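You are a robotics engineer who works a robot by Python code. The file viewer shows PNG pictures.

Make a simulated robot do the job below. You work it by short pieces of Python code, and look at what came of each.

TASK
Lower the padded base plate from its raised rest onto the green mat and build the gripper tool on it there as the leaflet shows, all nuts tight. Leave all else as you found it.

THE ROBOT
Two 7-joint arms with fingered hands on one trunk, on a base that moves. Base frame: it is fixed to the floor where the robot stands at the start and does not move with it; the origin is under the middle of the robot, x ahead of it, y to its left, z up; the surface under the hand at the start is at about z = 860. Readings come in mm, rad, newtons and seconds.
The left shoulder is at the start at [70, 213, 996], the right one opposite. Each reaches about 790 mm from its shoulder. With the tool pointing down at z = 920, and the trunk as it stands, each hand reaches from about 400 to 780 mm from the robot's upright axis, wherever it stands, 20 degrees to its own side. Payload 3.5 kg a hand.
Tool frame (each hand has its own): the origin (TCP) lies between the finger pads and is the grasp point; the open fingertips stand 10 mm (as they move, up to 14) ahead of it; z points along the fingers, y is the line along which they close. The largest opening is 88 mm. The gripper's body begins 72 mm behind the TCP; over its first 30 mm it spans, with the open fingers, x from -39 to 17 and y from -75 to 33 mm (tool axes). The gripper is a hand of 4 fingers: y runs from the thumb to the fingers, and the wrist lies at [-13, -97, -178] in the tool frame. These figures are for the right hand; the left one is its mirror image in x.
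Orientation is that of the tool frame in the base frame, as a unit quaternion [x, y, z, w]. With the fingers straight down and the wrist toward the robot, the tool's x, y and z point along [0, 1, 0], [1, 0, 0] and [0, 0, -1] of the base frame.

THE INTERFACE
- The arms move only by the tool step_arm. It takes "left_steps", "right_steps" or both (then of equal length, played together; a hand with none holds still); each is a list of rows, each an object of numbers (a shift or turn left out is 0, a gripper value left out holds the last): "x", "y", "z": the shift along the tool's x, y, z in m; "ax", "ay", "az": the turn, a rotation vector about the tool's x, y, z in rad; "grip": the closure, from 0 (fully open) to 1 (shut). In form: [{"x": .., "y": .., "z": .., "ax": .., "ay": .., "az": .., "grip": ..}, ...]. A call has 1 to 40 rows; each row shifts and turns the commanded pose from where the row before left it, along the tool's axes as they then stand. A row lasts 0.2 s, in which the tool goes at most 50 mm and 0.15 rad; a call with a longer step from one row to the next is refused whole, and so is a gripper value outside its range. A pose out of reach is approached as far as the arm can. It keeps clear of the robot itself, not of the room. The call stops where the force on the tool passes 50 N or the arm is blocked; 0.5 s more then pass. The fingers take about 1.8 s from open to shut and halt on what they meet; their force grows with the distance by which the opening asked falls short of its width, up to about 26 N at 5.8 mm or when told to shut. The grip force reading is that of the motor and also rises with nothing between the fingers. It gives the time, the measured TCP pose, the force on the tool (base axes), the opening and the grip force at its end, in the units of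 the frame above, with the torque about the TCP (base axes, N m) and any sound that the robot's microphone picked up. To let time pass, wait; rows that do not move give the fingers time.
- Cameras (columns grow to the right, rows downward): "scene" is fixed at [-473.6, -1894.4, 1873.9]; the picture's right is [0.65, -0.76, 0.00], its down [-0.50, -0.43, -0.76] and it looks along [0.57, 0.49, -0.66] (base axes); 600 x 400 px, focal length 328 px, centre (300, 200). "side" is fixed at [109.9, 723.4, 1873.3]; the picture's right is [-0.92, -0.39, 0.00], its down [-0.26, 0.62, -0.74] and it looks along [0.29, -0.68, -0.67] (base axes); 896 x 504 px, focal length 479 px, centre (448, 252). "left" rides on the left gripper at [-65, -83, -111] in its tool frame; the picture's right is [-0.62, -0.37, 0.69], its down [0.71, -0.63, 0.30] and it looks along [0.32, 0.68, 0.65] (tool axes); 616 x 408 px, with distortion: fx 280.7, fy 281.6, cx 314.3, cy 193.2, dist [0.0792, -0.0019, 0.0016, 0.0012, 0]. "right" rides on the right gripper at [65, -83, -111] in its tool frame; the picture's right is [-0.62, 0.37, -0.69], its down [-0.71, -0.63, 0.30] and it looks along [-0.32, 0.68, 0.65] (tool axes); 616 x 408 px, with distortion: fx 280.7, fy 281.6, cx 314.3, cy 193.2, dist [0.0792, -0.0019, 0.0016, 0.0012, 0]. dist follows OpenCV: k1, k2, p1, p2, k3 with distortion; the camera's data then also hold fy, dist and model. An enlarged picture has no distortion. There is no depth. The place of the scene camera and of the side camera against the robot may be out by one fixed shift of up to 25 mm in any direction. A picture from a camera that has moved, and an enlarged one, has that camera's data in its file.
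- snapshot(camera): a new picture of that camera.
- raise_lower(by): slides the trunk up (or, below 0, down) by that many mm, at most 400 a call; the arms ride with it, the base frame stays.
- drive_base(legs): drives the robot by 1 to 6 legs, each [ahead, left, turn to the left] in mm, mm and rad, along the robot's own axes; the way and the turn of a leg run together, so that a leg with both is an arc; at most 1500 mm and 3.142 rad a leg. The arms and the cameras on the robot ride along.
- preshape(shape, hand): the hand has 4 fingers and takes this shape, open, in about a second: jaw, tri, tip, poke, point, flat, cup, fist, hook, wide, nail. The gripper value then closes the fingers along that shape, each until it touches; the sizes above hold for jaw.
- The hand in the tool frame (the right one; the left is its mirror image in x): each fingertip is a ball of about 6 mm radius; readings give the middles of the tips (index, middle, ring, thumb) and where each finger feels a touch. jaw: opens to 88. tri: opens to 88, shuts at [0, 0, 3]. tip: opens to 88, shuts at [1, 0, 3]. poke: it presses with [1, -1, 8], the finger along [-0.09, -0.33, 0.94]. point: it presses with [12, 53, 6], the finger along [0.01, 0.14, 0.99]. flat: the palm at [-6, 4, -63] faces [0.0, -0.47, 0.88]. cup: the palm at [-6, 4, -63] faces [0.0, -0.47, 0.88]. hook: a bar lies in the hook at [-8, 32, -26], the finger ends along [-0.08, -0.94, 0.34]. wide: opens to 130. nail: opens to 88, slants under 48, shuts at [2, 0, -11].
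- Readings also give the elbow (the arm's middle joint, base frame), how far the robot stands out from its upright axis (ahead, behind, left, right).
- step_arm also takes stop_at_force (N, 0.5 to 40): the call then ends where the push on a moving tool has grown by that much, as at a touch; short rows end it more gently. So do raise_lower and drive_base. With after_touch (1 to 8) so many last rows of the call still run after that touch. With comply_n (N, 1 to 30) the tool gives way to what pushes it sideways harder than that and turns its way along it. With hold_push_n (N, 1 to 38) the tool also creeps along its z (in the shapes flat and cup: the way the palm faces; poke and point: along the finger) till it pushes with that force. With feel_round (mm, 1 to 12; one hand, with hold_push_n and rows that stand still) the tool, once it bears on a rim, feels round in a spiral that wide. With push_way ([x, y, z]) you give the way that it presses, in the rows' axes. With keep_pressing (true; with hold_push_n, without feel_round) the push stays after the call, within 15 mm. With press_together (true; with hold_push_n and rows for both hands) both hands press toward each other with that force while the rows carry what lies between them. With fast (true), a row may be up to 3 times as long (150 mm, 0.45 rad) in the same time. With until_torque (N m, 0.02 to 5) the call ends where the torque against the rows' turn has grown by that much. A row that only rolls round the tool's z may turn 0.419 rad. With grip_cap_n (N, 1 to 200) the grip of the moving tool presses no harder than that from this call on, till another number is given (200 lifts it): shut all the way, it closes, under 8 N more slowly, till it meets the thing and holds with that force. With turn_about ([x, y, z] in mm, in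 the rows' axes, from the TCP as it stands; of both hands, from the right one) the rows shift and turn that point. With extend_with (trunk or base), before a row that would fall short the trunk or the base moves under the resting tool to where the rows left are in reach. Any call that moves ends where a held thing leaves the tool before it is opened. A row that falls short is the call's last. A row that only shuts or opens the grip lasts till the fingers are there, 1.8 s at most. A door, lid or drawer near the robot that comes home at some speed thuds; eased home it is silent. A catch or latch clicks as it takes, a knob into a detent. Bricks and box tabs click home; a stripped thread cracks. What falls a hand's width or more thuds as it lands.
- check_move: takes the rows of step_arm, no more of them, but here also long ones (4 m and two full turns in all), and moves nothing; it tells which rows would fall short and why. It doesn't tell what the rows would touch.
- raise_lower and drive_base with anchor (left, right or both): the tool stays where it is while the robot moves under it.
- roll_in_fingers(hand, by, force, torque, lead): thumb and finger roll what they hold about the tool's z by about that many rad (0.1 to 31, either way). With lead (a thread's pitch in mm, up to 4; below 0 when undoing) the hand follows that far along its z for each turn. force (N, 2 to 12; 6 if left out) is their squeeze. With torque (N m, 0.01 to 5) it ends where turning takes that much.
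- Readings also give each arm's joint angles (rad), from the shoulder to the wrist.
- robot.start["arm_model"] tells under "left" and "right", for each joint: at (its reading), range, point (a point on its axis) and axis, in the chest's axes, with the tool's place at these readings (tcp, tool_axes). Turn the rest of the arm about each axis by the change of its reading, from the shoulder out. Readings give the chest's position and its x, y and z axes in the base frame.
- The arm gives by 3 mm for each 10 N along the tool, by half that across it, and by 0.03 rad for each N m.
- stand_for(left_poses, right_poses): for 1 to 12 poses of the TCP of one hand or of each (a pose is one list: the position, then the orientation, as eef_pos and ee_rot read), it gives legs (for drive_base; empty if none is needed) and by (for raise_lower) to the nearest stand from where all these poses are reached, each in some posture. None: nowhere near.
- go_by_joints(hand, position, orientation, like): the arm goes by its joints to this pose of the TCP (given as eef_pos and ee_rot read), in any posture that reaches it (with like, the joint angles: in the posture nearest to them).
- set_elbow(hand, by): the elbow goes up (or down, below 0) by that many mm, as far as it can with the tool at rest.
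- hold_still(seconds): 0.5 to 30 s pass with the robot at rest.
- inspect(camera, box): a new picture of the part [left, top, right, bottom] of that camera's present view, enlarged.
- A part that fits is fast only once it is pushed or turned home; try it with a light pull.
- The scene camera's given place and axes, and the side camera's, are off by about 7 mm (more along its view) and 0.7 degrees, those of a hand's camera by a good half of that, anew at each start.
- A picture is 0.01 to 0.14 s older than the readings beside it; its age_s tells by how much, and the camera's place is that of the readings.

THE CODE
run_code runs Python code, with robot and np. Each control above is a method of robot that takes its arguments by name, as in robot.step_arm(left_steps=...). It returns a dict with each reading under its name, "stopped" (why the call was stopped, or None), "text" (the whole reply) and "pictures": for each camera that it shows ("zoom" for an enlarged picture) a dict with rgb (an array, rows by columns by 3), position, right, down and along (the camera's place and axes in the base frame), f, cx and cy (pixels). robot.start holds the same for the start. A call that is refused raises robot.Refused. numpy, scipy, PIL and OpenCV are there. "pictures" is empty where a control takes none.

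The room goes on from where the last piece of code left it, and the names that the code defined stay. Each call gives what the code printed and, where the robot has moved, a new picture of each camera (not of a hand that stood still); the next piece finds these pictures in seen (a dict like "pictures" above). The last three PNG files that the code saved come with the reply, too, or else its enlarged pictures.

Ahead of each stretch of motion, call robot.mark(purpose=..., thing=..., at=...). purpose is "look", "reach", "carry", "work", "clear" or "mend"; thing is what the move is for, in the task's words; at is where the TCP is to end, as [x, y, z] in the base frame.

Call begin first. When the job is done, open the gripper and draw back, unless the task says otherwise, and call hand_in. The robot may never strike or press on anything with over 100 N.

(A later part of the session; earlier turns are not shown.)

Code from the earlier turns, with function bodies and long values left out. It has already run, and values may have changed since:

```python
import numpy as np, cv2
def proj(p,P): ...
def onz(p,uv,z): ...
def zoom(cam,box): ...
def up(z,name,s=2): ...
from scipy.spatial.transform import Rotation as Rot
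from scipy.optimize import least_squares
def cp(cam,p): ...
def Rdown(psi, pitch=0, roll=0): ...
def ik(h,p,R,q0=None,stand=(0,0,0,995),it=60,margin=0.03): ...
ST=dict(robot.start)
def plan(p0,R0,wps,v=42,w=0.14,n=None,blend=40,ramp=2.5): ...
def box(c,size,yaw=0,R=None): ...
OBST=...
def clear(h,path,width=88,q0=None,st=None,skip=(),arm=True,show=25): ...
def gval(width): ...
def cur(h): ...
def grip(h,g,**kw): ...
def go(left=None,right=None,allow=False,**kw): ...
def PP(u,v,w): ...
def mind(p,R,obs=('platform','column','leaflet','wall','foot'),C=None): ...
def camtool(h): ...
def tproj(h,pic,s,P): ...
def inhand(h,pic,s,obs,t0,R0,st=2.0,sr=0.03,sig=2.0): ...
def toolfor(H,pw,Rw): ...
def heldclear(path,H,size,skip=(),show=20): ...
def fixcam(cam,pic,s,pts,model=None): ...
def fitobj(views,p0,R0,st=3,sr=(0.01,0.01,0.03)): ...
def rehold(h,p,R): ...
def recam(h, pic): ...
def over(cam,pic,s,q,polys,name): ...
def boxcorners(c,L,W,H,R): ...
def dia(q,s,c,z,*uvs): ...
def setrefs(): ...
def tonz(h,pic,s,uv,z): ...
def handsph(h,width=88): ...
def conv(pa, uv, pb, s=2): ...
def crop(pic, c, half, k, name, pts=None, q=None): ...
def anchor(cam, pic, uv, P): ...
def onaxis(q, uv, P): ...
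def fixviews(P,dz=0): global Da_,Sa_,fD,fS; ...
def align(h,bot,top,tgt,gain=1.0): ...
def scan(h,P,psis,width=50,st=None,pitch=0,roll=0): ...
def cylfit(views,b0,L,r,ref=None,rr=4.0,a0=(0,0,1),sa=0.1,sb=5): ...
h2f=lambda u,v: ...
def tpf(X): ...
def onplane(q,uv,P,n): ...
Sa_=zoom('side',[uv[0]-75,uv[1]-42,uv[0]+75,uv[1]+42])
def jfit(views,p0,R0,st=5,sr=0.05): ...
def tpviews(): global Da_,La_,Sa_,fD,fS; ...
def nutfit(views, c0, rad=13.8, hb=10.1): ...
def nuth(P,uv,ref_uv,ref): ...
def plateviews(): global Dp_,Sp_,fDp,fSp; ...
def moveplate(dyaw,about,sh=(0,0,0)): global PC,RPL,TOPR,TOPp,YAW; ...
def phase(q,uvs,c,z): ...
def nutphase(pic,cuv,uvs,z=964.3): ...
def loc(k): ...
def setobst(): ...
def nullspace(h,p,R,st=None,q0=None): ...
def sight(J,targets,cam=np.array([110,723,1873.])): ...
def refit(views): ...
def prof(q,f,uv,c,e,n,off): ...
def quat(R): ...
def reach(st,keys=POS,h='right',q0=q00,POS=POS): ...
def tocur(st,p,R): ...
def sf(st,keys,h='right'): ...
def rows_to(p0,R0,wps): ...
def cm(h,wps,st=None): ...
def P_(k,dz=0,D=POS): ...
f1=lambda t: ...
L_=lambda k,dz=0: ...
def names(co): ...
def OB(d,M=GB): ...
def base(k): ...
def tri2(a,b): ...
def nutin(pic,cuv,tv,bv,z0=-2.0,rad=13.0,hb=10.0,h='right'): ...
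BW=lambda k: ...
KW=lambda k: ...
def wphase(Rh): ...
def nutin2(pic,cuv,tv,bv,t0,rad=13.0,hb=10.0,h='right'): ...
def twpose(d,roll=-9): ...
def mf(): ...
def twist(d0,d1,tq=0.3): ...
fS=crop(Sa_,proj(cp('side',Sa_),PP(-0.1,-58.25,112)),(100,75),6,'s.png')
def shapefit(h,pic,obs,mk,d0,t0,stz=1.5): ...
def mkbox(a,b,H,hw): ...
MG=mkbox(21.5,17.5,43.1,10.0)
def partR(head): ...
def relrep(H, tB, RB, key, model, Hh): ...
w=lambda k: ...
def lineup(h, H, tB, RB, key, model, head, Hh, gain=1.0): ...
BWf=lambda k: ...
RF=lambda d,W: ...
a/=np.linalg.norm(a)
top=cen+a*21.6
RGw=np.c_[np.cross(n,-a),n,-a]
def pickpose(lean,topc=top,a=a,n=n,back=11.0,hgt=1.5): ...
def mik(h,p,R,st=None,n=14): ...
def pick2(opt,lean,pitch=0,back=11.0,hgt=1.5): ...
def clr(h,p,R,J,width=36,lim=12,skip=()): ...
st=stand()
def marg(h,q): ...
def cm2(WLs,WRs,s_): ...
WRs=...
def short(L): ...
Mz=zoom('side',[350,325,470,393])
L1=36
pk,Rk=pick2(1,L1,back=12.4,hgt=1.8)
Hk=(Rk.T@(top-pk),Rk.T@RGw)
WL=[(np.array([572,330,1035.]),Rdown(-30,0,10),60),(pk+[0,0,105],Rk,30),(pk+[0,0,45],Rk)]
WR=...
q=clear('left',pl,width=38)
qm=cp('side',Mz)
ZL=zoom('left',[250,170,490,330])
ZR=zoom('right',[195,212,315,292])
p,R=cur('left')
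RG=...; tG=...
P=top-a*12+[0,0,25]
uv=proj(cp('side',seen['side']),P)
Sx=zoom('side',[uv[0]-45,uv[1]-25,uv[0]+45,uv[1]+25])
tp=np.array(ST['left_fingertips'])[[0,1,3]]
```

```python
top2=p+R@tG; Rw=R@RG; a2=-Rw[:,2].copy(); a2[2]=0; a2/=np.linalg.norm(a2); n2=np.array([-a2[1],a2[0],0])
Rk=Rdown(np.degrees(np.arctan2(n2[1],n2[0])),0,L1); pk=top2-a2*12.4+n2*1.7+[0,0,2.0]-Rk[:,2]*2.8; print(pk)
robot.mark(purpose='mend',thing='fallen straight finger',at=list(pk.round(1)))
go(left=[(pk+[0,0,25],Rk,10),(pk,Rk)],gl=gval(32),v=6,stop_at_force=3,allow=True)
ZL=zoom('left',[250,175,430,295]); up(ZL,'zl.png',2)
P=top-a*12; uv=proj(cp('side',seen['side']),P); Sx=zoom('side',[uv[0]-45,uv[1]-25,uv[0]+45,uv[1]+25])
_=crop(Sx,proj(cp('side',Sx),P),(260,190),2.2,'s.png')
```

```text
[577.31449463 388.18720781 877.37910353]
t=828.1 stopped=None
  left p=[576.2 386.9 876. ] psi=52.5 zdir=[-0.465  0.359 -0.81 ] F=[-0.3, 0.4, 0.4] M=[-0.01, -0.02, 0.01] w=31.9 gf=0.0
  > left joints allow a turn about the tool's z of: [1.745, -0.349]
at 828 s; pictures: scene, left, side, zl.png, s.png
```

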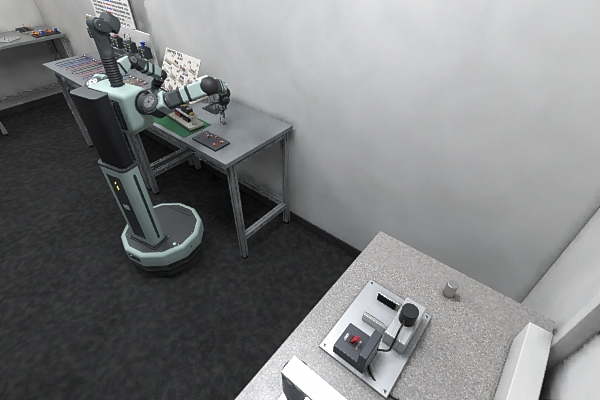

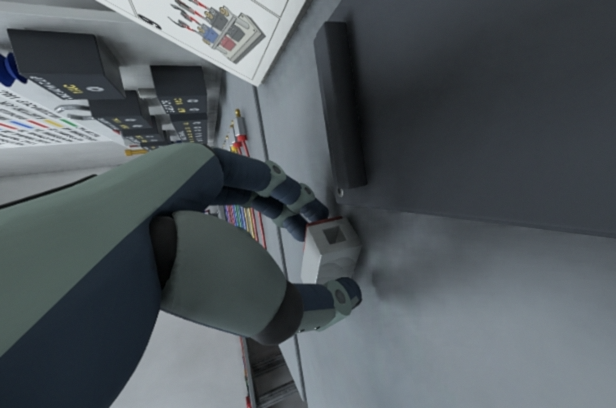

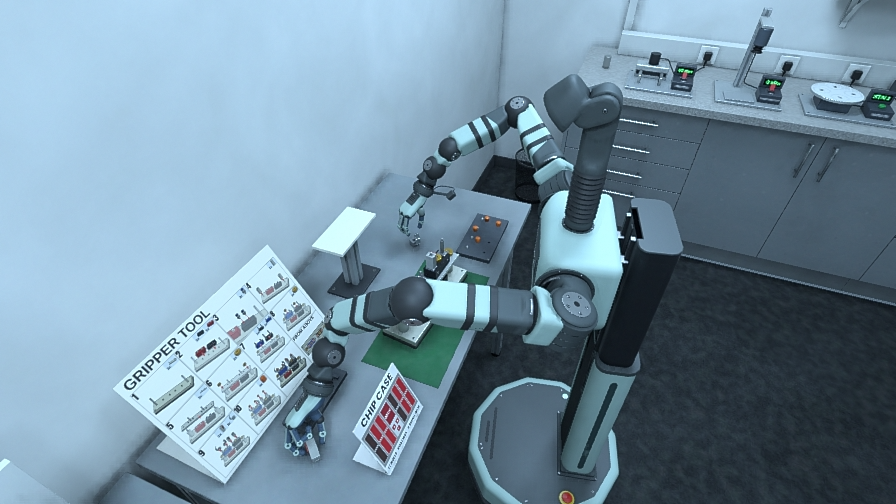

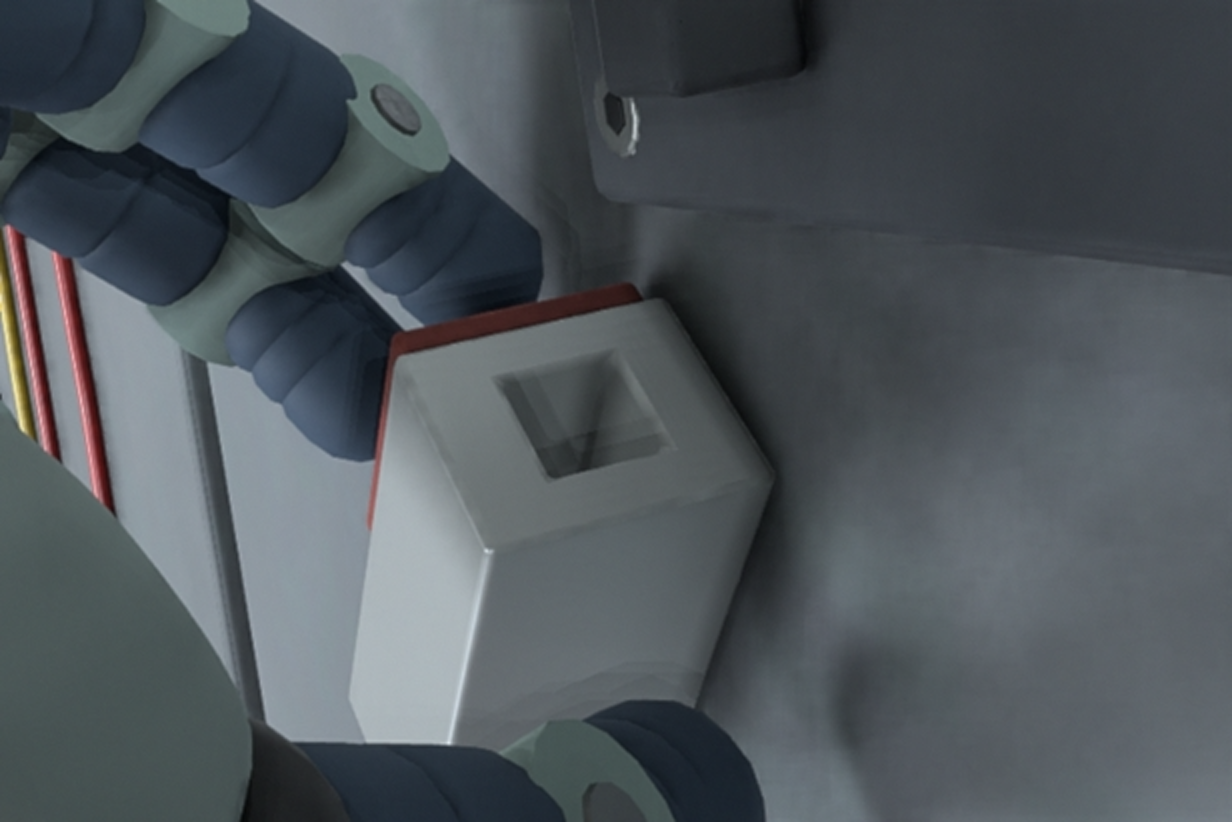

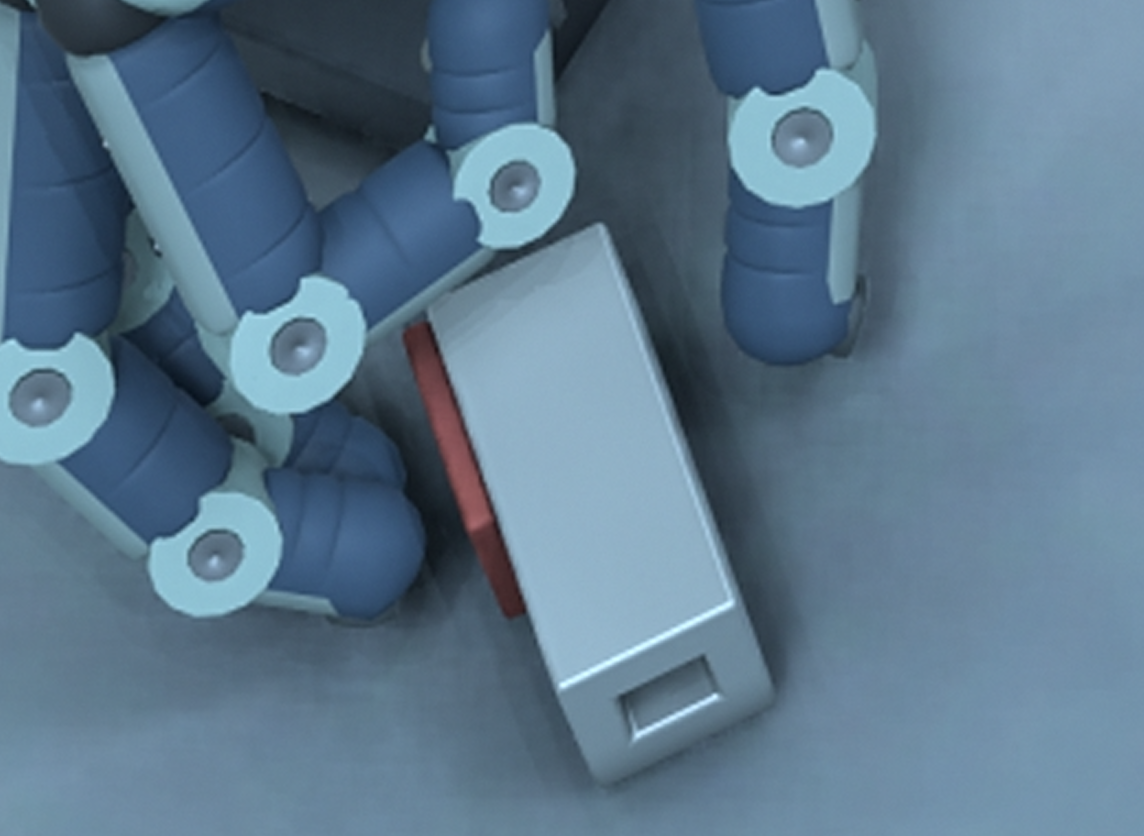

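```python
p,R=cur('left')
tG,RG=inhand('left',ZL,2,OB({'tpp':(397,354),'tpm':(488,552),'tmp':(660,295),'tmm':(777,475),'bpp':(348,697),'hpp':(494,376),'hpm':(548,482),'hmp':(617,346),'hmm':(678,448)},MG),R.T@(top2-p),R.T@Rw,st=2,sr=0.015,sig=1.5)
for nm,tp in(('index',(-7.2,14,3)),('middle',(7.2,14,3.1)),('thumb',(0.3,-14.5,2.2))): print(nm,(RG.T@(np.array(tp)-tG)).round(1))
print(ST['left_fingertips'])
```

```text
inhand t [-11.4  -0.4  -3.4] rot [-0.4  0.   0.1] res px [-2.  1.  3. -4.  3.  0.  0. -2.  0. -1. -4. -0. -1.  2. -1.  1.  1.  3.]
index [-2.7 14.4  7.2]
middle [ 5.6 14.3 19. ]
thumb [  2.3 -14.1  12.7]
[[-7.0, 22.4, 2.4], [6.5, 22.1, 4.0], [21.1, -6.0, -45.8], [0.3, -22.1, 2.5]]
at 828 s; pictures: none, as the robot has not moved
```

```python
grip('left',gval(11),grip_cap_n=9)
p,R=cur('left')
robot.mark(purpose='mend',thing='fallen straight finger, to stand it upright on the bench',at=[618,123,896])
go(left=[(p+[0,0,10],R,4),(p+[0,0,30],R)],v=12)
ZL=zoom('left',[250,175,430,295]); up(ZL,'zl.png',2)
```

```text
t=829.5 stopped=None
  left p=[576.2 386.9 875.9] psi=52.5 zdir=[-0.465  0.359 -0.81 ] F=[-0.2, -0.4, -0.4] M=[-0.04, 0.02, 0.03] w=17.5 gf=8.8
  > left_mean force: [-0.1, 0.05, 0.04]
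  > left_touch: [[-6.2, 10.2, 3.4], [7.5, 10.2, 3.3], -, [0.3, -11.1, 1.8]]
  > right_mean force: [0.19, 0.15, -0.1]
  > left joints allow a turn about the tool's z of: [1.745, -0.349]
  tips [[-6.9, 14.4, 2.9], [7.5, 13.8, 3.1], [21.2, -6.3, -50.1], [0.1, -14.5, 2.3]]
t=831.0 stopped=None
  left p=[575.9 387.9 905.5] psi=52.6 zdir=[-0.466  0.357 -0.81 ] F=[-0.7, 0.1, 0.4] M=[0.0, 0.0, -0.02] w=16.8 gf=9.3
  > left_touch: [[-6.6, 10.4, 3.3], [7.9, 10.3, 2.5], -, [0.5, -10.6, 1.4]]
  > left joints allow a turn about the tool's z of: [1.745, -0.524]
at 831 s; pictures: scene, left, side, zl.png
```

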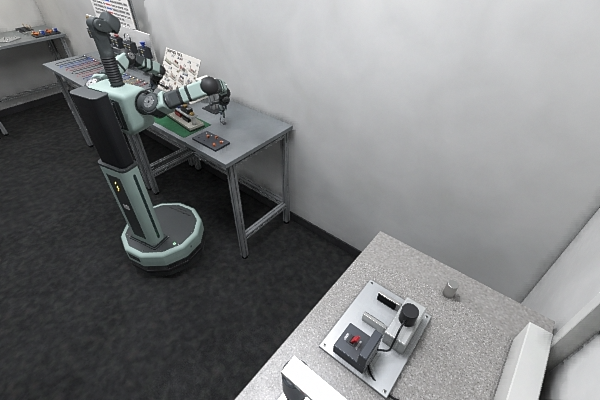

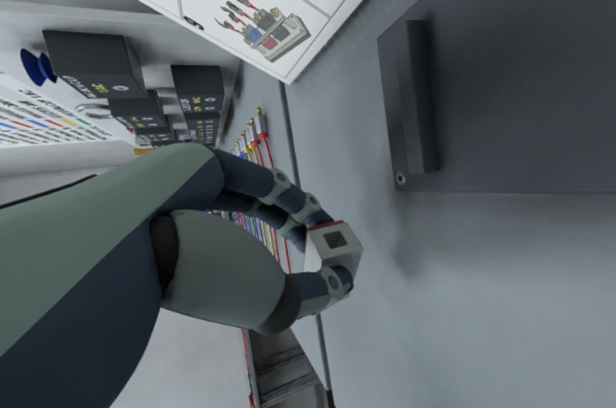

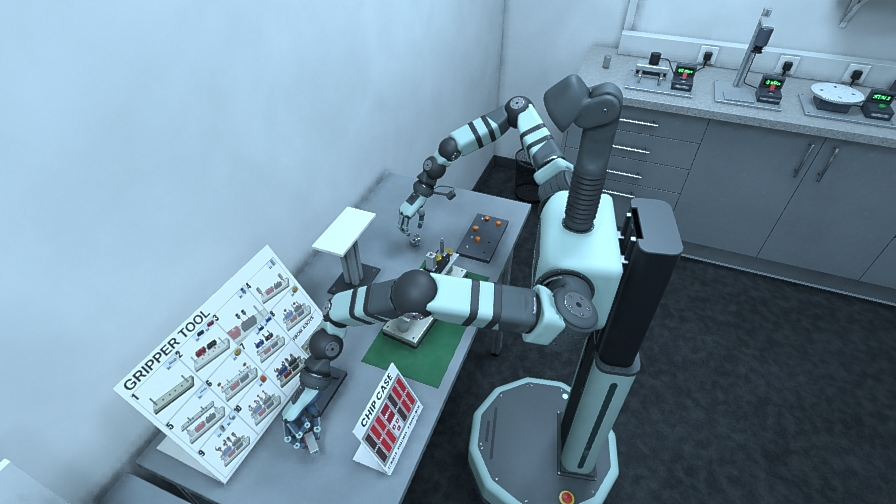

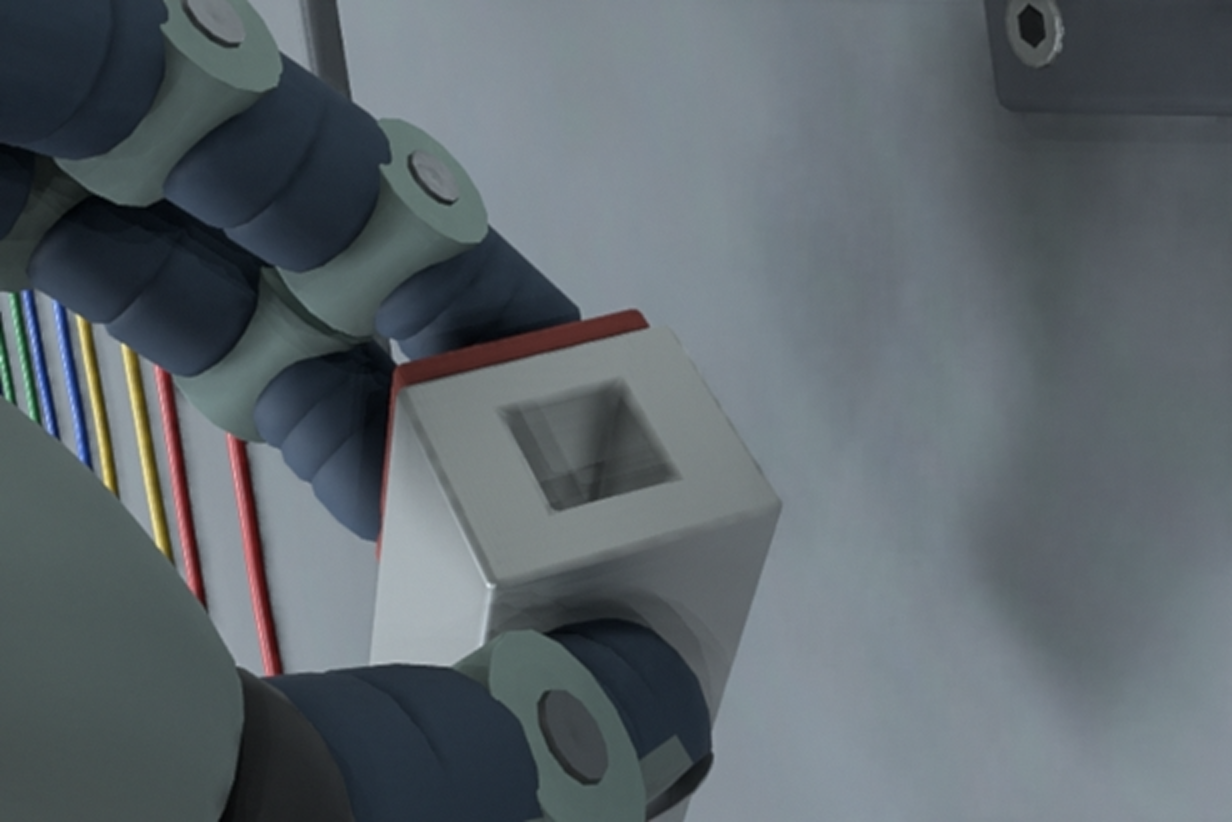

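```python
def inhand2(h,pic,obs,edges,M,t0,R0,st=1.0,sr=0.06,sig=1.5):
    X=np.array([M[k] for k in obs]); U=np.array(list(obs.values()),float)
    def res(x):
        R=Rot.from_rotvec(x[3:]).as_matrix()@R0; f=lambda P:tproj(h,pic,2,np.atleast_2d(P)@R.T+t0+x[:3]); e=[]
        for k1,k2,uv in edges:
            A,B=f([M[k1],M[k2]]); d=(B-A)/np.linalg.norm(B-A); v=np.array(uv)-A; e.append(d[0]*v[1]-d[1]*v[0])
        return np.r_[((f(X)-U)/sig).ravel(),np.array(e)/sig,x[:3]/st,x[3:]/sr]
    so=least_squares(res,np.zeros(6),x_scale=[1,1,1,.01,.01,.01]); x=so.x
    print('inhand t',(t0+x[:3]).round(1),'rot',np.degrees(x[3:]).round(1),'res px',(so.fun[:-6]*sig).round(0))
    return t0+x[:3],Rot.from_rotvec(x[3:]).as_matrix()@R0
HG=inhand2('left',ZL,{'tpp':(400,387),'tpm':(491,588),'tmp':(668,323),'tmm':(784,504),'hpp':(496,407),'hpm':(551,515),'hmp':(624,375),'hmm':(685,477)},[('tpp','bpp',(368,662)),('tmm','bmm',(712,736)),('tmm','bmm',(688,818))],MG,tG,RG)
SP=np.array([622,125,861.5]); th=60
ps,Rs=toolfor(HG,SP+[0,0,43.2+8],Rdown(th)); print(ps,Rs[:,2])
WL=[(p+[5,-15,90],R,35),(np.array([610,240,1005.]),Rdown(56,0,0),60),(ps+[0,0,65],Rs,20),(ps,Rs)]
pl=plan(*cur('left'),WL,v=30,w=0.12); q=clear('left',pl,width=22,show=30,skip=('table',)); print(len(pl))
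heldclear(pl,(HG[0]+HG[1]@[0,0,43.1],HG[1]@np.diag([1,-1,-1.])),(22,24,43),show=30)
go(left=WL,v=30,w=0.12,dry=True);
```

```text
inhand t [-10.7  -2.7  -3.6] rot [ 0.8 -1.4 -0.3] res px [-2. -0.  2. -4.  2. -1.  1. -1. -2.  0.  0.  2. -2.  1. -0.  4.  2. -0.
 -2.]
[620.27390981 129.17678677 902.03756424] [ 0.69605469 -0.39003388 -0.60281129]
left ikerr 0.3 {'stand': (27, 'curl', 18), 'hkLa': (26, 'cam', 17)}
19
held {'table': (8, 18), 'stand': (28, 0)}
19 rows; ['every row is in reach']
at 831 s; pictures: scene, side
```

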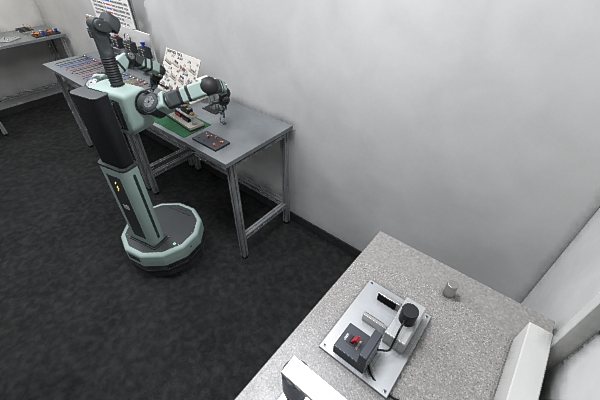

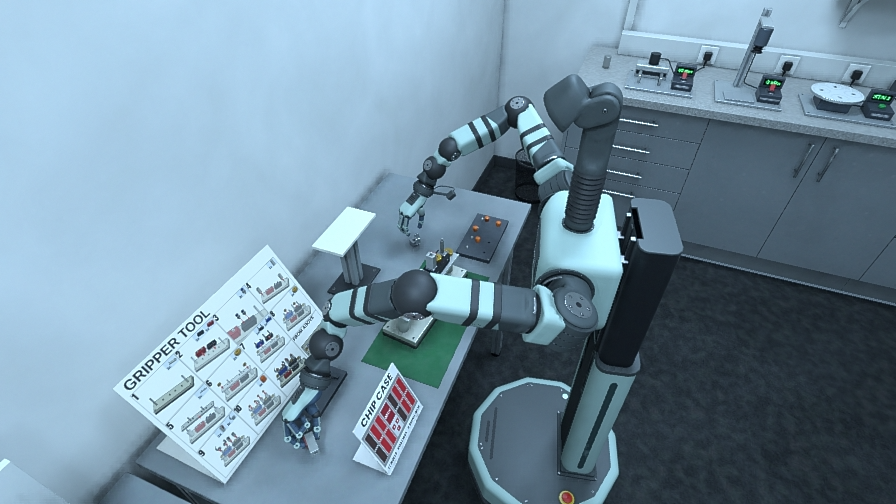

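```python
robot.mark(purpose='mend',thing='fallen straight finger, to stand it upright on the bench',at=list((ps-[0,0,8]).round(1)))
go(left=WL[:2]+[(ps+[0,0,70],Rs,20),(ps+[0,0,40],Rs)],v=30,w=0.12)
print(ST['left_elbow'],ST['left_joint angles'])
q=clear('left',plan(*cur('left'),[(ps-[0,0,8],Rs)],v=10),width=22,show=40,skip=('table',))
ZL=zoom('left',[250,175,430,295]); up(ZL,'zl.png',2)
```

```text
t=834.8 stopped=None
  left p=[619.5 129.2 942.8] psi=60.4 zdir=[ 0.696 -0.393 -0.601] F=[0.5, -1.0, -0.2] M=[0.02, 0.0, 0.02] w=16.8 gf=9.1
  > left_touch: [[-7.2, 10.2, 3.2], [7.7, 10.3, 3.2], -, [0.1, -10.6, 1.9]]
  > left joints allow a turn about the tool's z of: [0.0, -3.316]
[325.1, 279.1, 1247.5] [2.094, 0.637, 0.66, 2.192, 0.543, 1.009, 0.766]
left ikerr 0.3 {'cardback': (37, 'flange', 6), 'stand': (23, 'curl', 6), 'top': (38, 'flange', 6), 'hkLa': (26, 'cam', 3)}
at 835 s; pictures: scene, left, side, zl.png
```

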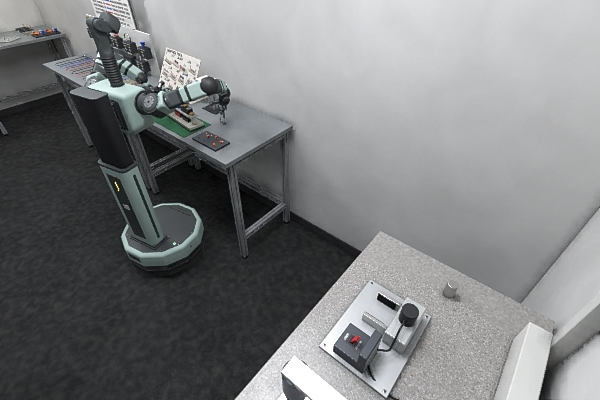

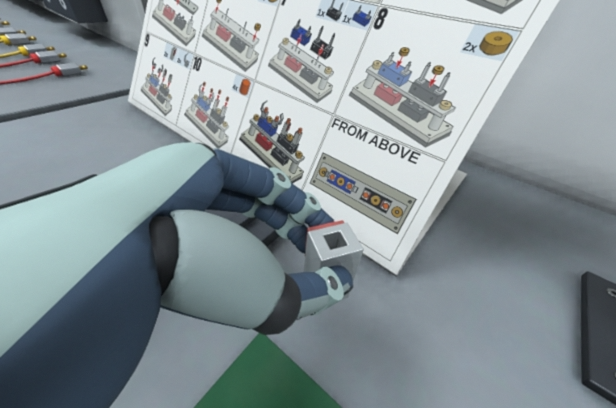

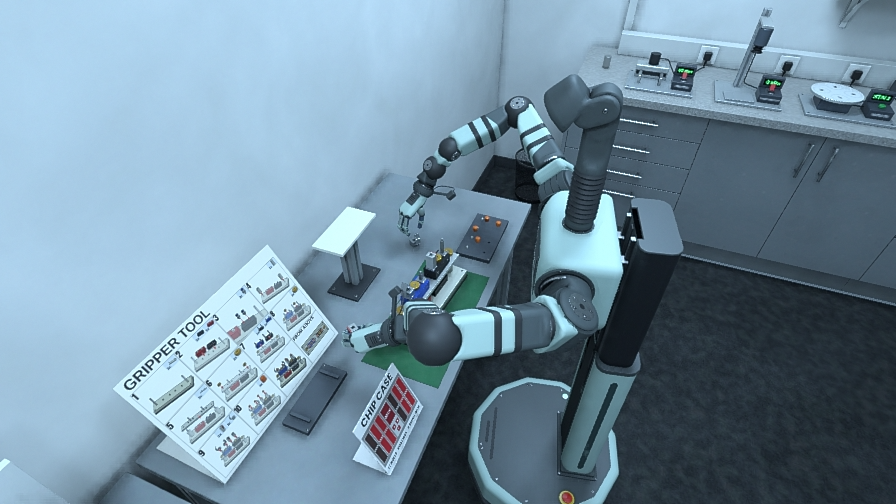

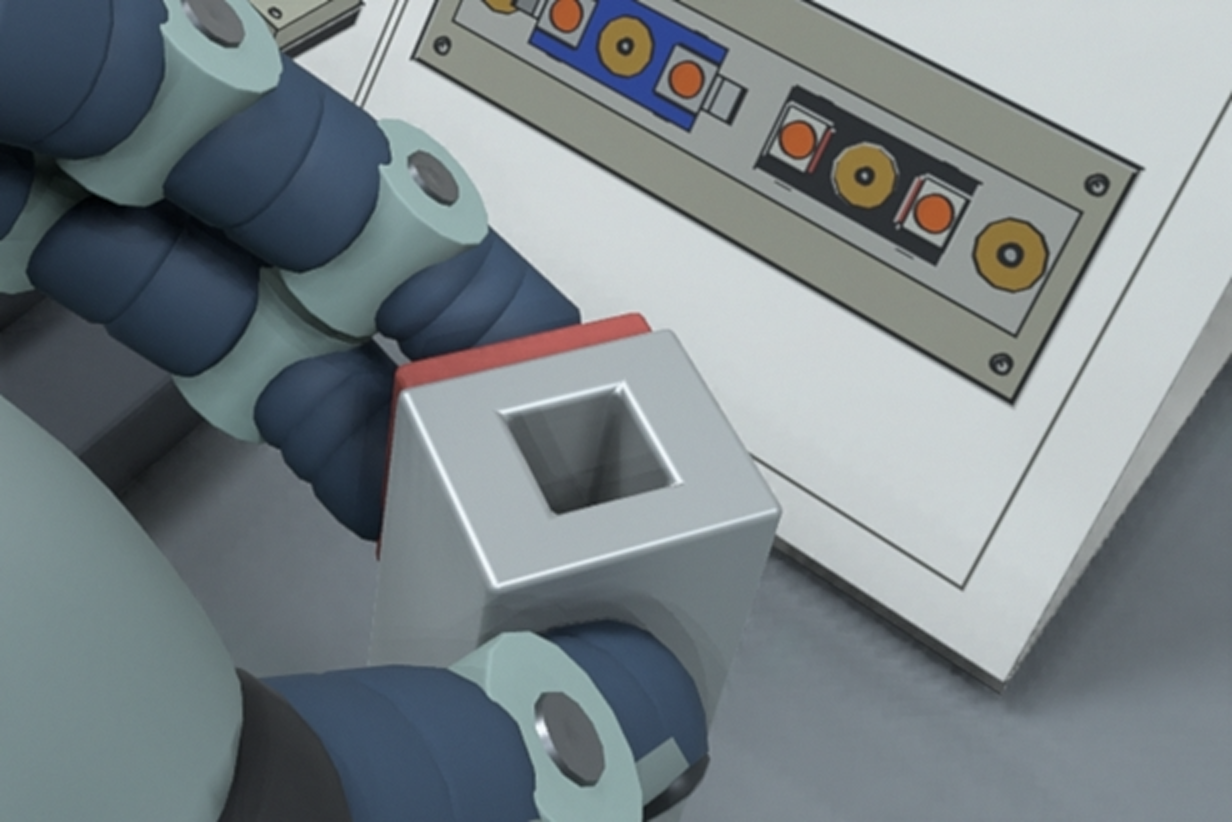

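```python
go(left=[(ps-[0,0,1],Rs)],v=12)
r=go(left=[(ps-[0,0,13],Rs)],v=1.8,stop_at_force=2,allow=True)
ZL=zoom('left',[250,175,430,295]); up(ZL,'zl.png',2)
fixviews(SP,20); up(ZL,'zl.png',2)
```

```text
t=836.3 stopped=None
  left p=[620.2 128.3 900.1] psi=60.3 zdir=[ 0.695 -0.394 -0.601] F=[-0.3, 1.0, -0.9] M=[0.02, -0.01, -0.02] w=16.1 gf=9.2
  > left_touch: [[-7.7, 9.8, 2.6], [7.7, 10.7, 2.4], -, [-0.1, -11.6, 1.8]]
  > left joints allow a turn about the tool's z of: [0.0, 0.0]
t=838.4 stopped=stopped in row 8 (left hand): the force on the tool changed by as much as was asked; the commanded pose now lies on the row's line, as far along as the tool got
  left p=[619.  128.8 892.3] psi=60.3 zdir=[ 0.695 -0.394 -0.601] F=[0.4, -0.1, 0.5] M=[0.01, 0.0, 0.0] w=16.1 gf=8.2
  > left_touch: [[-7.6, 9.5, 3.5], [7.4, 9.6, 2.6], -, [-0.2, -11.4, 1.7]]
  > left joints allow a turn about the tool's z of: [0.0, 0.0]
  > stopped in row 8 (left hand): the force on the tool changed by as much as was asked; the commanded pose now lies on the row's line, as far along as the tool got
  est reset [-1.3 -0.4  3.3]
at 838 s; pictures: scene, left, side, s.png, d.png, zl.png
```

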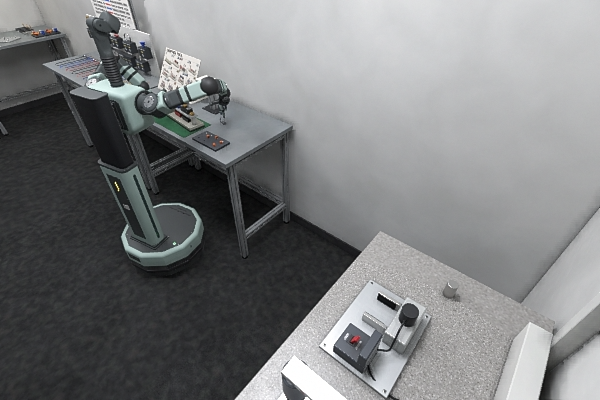

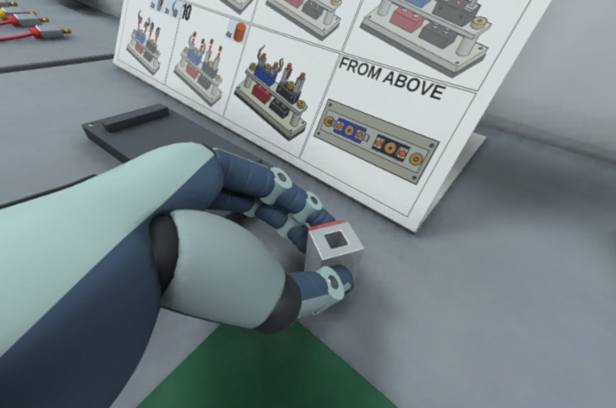

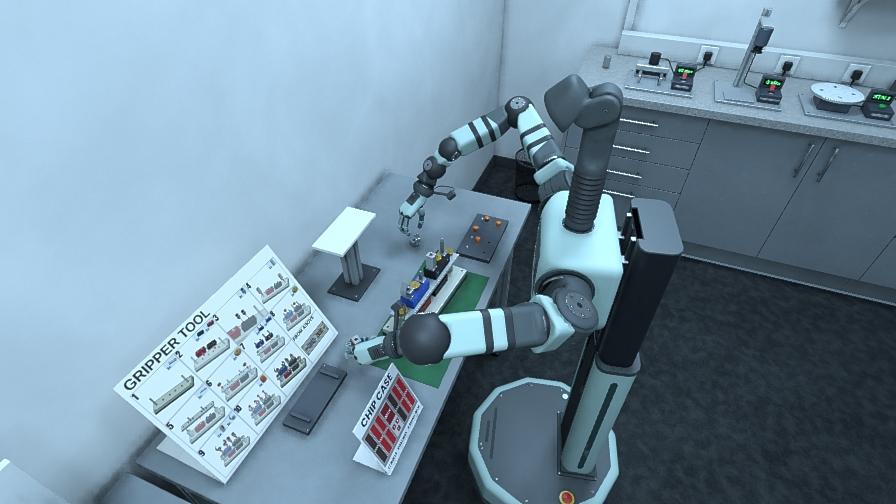

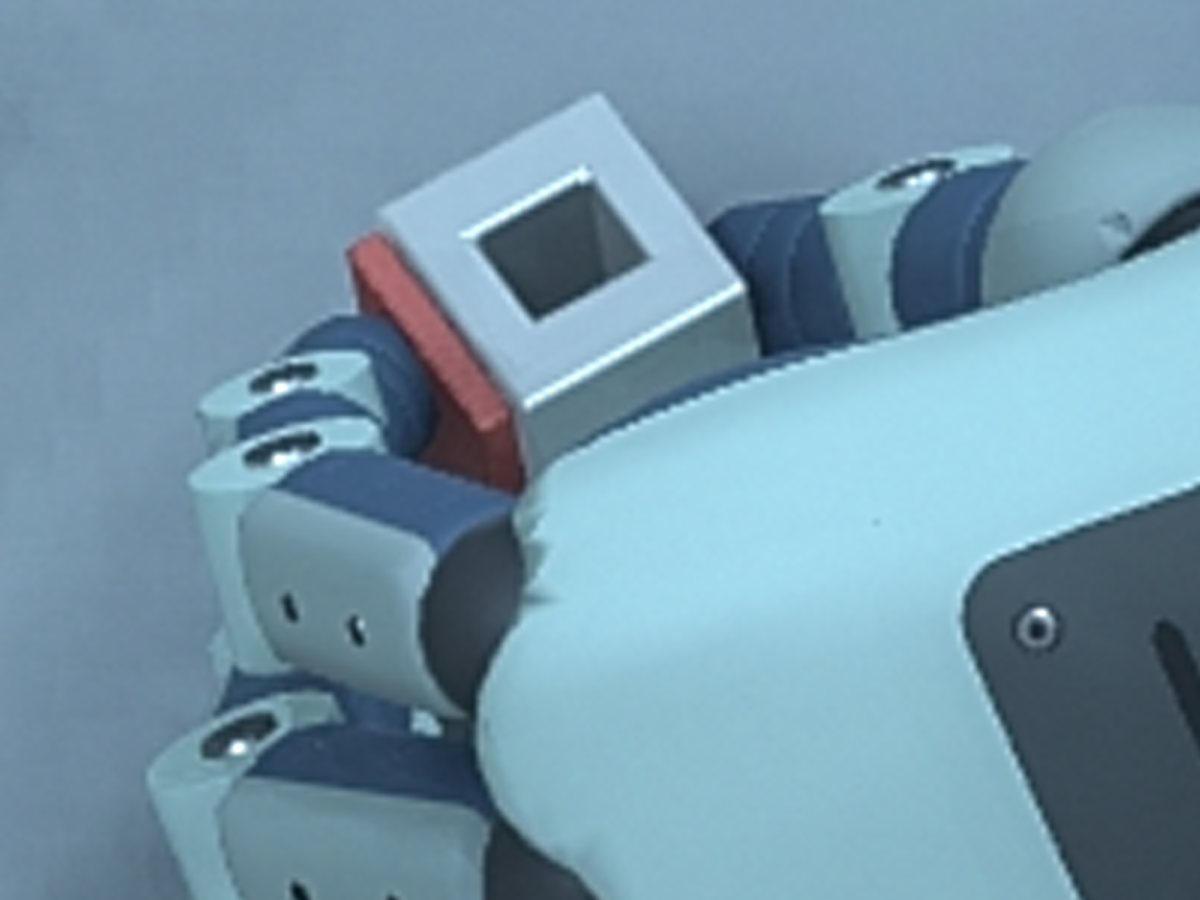

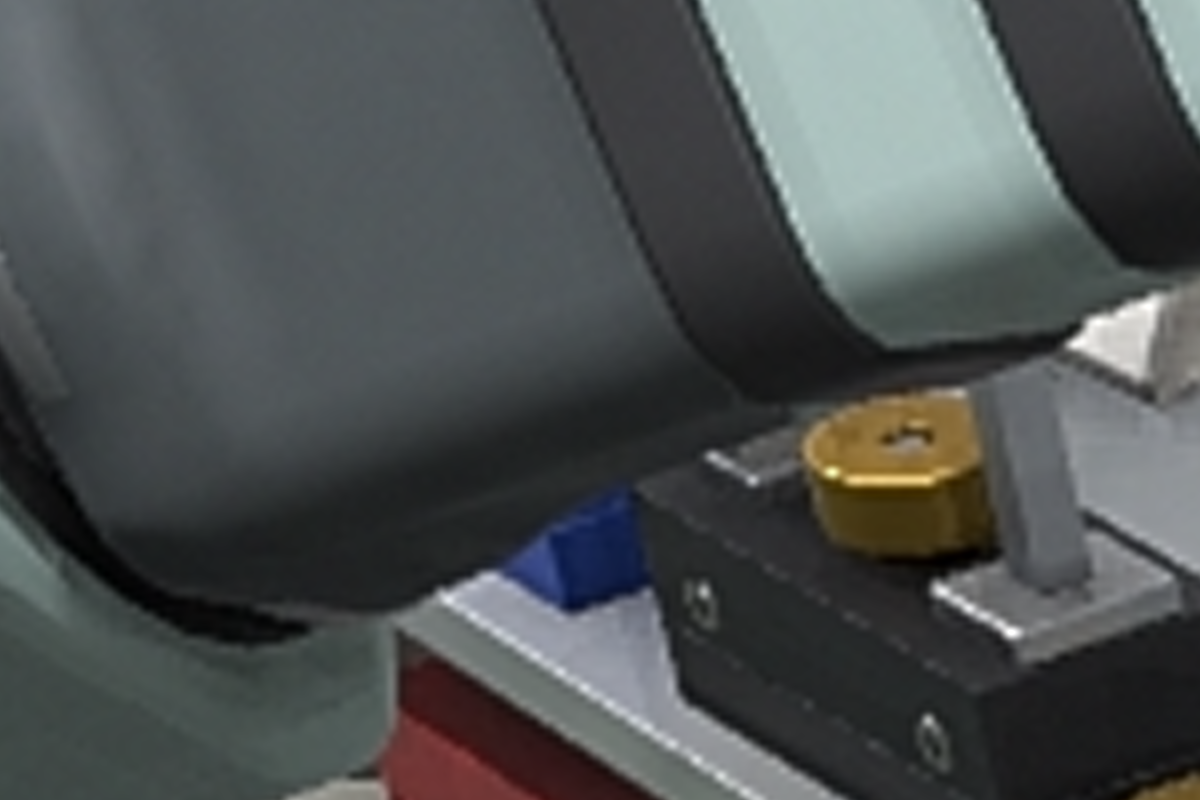

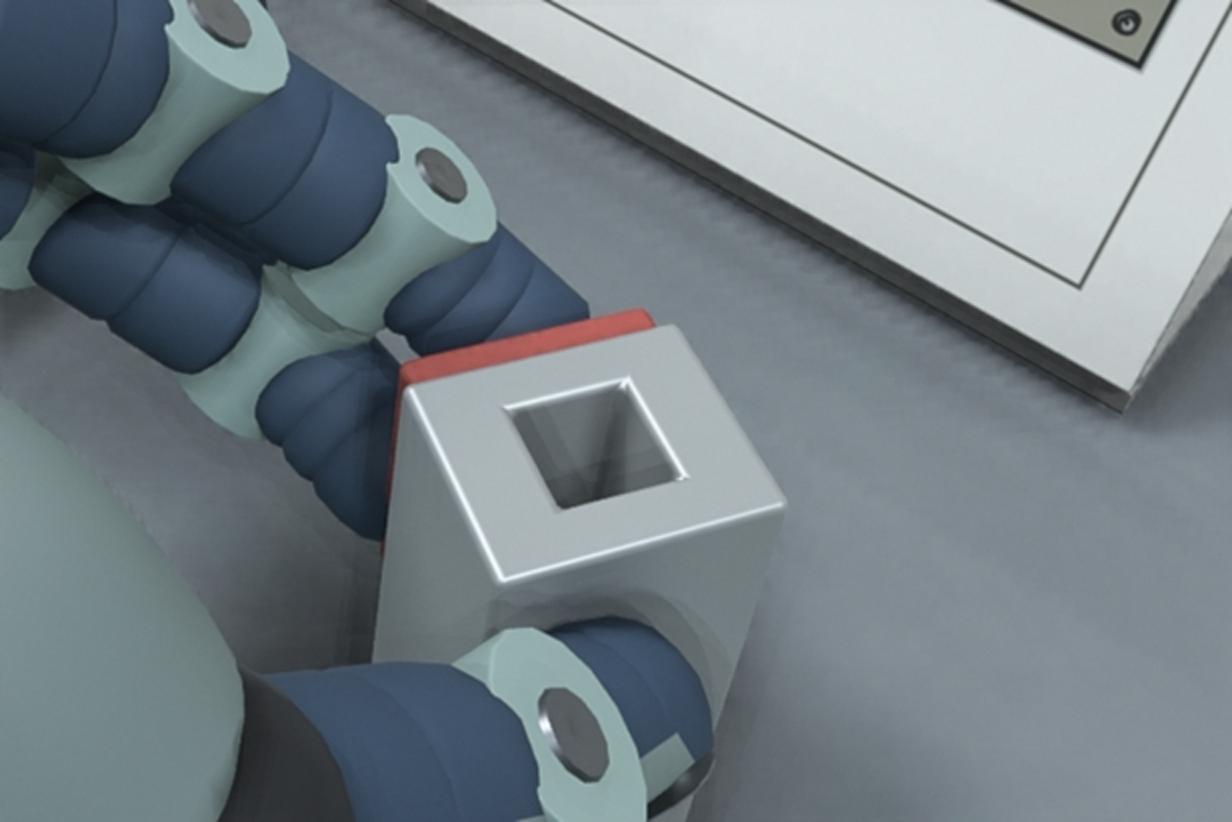

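```python
grip('left',gval(36))
p,R=cur('left')
qS=cp('side',Sa_); C=np.array([onz(qS,fS(*uv),904.7) for uv in[(375,213),(598,90),(748,288),(525,412)]]); G3=C.mean(0); nn=C[0]+C[3]-C[1]-C[2]; thp=np.degrees(np.arctan2(nn[1],nn[0])); print(G3.round(1),thp,(p+R@HG[0]).round(1))
OBST['g3']=box(G3-[0,0,21.6],(24,24,43.2),thp)
Rg=Rdown(thp-180); G3h=G3+[0,0,36]
WL=[(p+[0,0,60],R,20),(np.array([612,135,1010.]),Rdown(20,0,-15),30),(np.array([614,135,1010.]),Rdown(-55),30),(G3h+[0,0,25],Rg,15),(G3h,Rg)]
pl=plan(*cur('left'),WL,v=30,w=0.14); q=clear('left',pl,width=38,show=30,skip=('table',)); print(len(pl),q.round(2))
go(left=WL,v=30,dry=True);
ZL=zoom('left',[250,175,430,295]); up(ZL,'zl.png',2)
```

```text
t=839.9 stopped=None
  left p=[619.1 128.8 892.4] psi=60.3 zdir=[ 0.695 -0.394 -0.601] F=[0.3, 0.1, 0.4] M=[0.03, 0.01, -0.01] w=35.6 gf=0.2
  > left_mean force: [0.2, 0.02, -0.07]
  > right_mean force: [0.0, -0.05, 0.07]
  > left joints allow a turn about the tool's z of: [0.0, 0.0]
  tips [[-6.5, 23.9, 2.0], [6.9, 24.4, 3.3], [21.2, -6.1, -47.1], [0.1, -24.7, 3.2]]
[621.9 124.7 904.7] 60.28325461080304 [620.8 124.7 903.1]
left ikerr 0.1 {'stand': (28, 'curl', 0), 'hkLa': (27, 'cam', 0), 'g3': (4, 'tip', 0)}
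29 [ 1.93  0.22  0.41  0.93 -0.19 -1.49 -2.09]
29 rows; ['every row is in reach']
at 840 s; pictures: scene, left, side, zl.png
```

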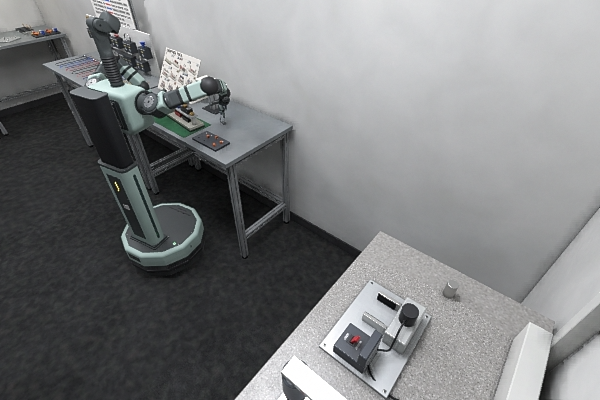

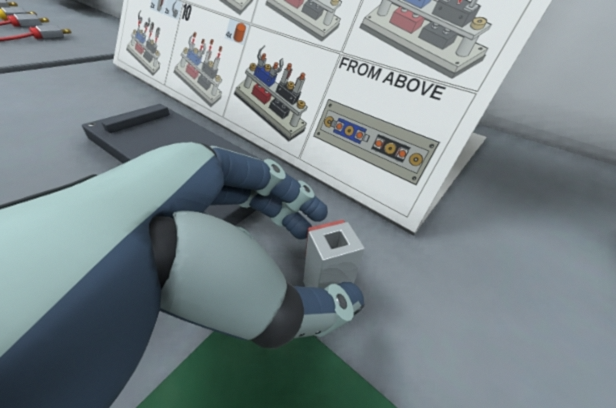

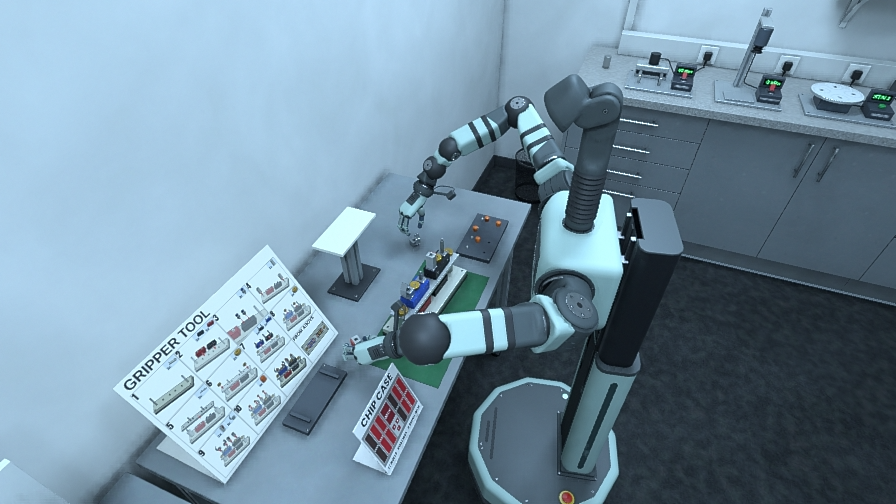

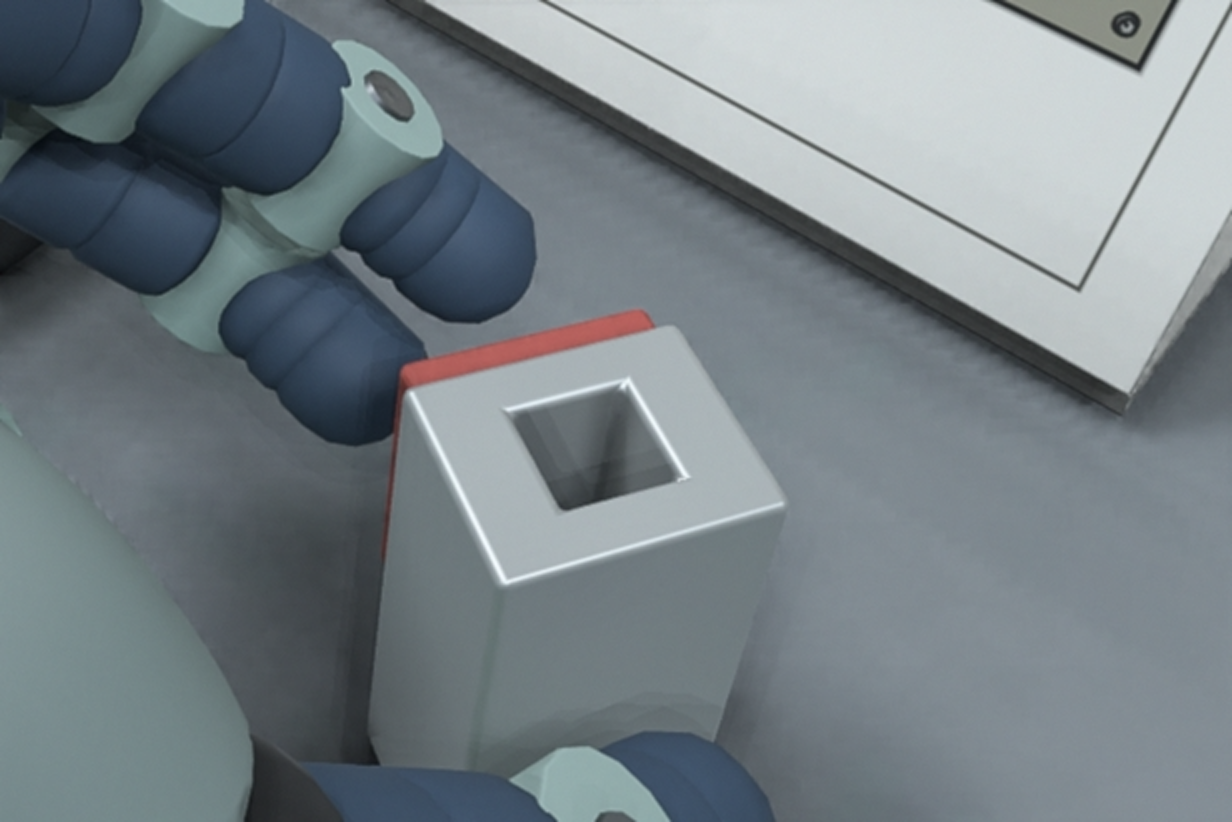

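```python
robot.mark(purpose='mend',thing='straight finger standing on the bench, to grip it from above',at=list(G3h.round(1)))
go(left=WL,v=30,gl=gval(38))
ZL=zoom('left',[322,230,442,310]); up(ZL,'zl.png',2)
```

```text
t=846.0 stopped=None
  left p=[623.4 125.5 942. ] psi=-119.8 zdir=[ 0.001  0.002 -1.   ] F=[0.4, 0.4, -0.7] M=[0.01, 0.03, 0.01] w=37.0 gf=0.1
  > left joints allow a turn about the tool's z of: [1.92, -4.014]
at 846 s; pictures: scene, left, side, zl.png
```

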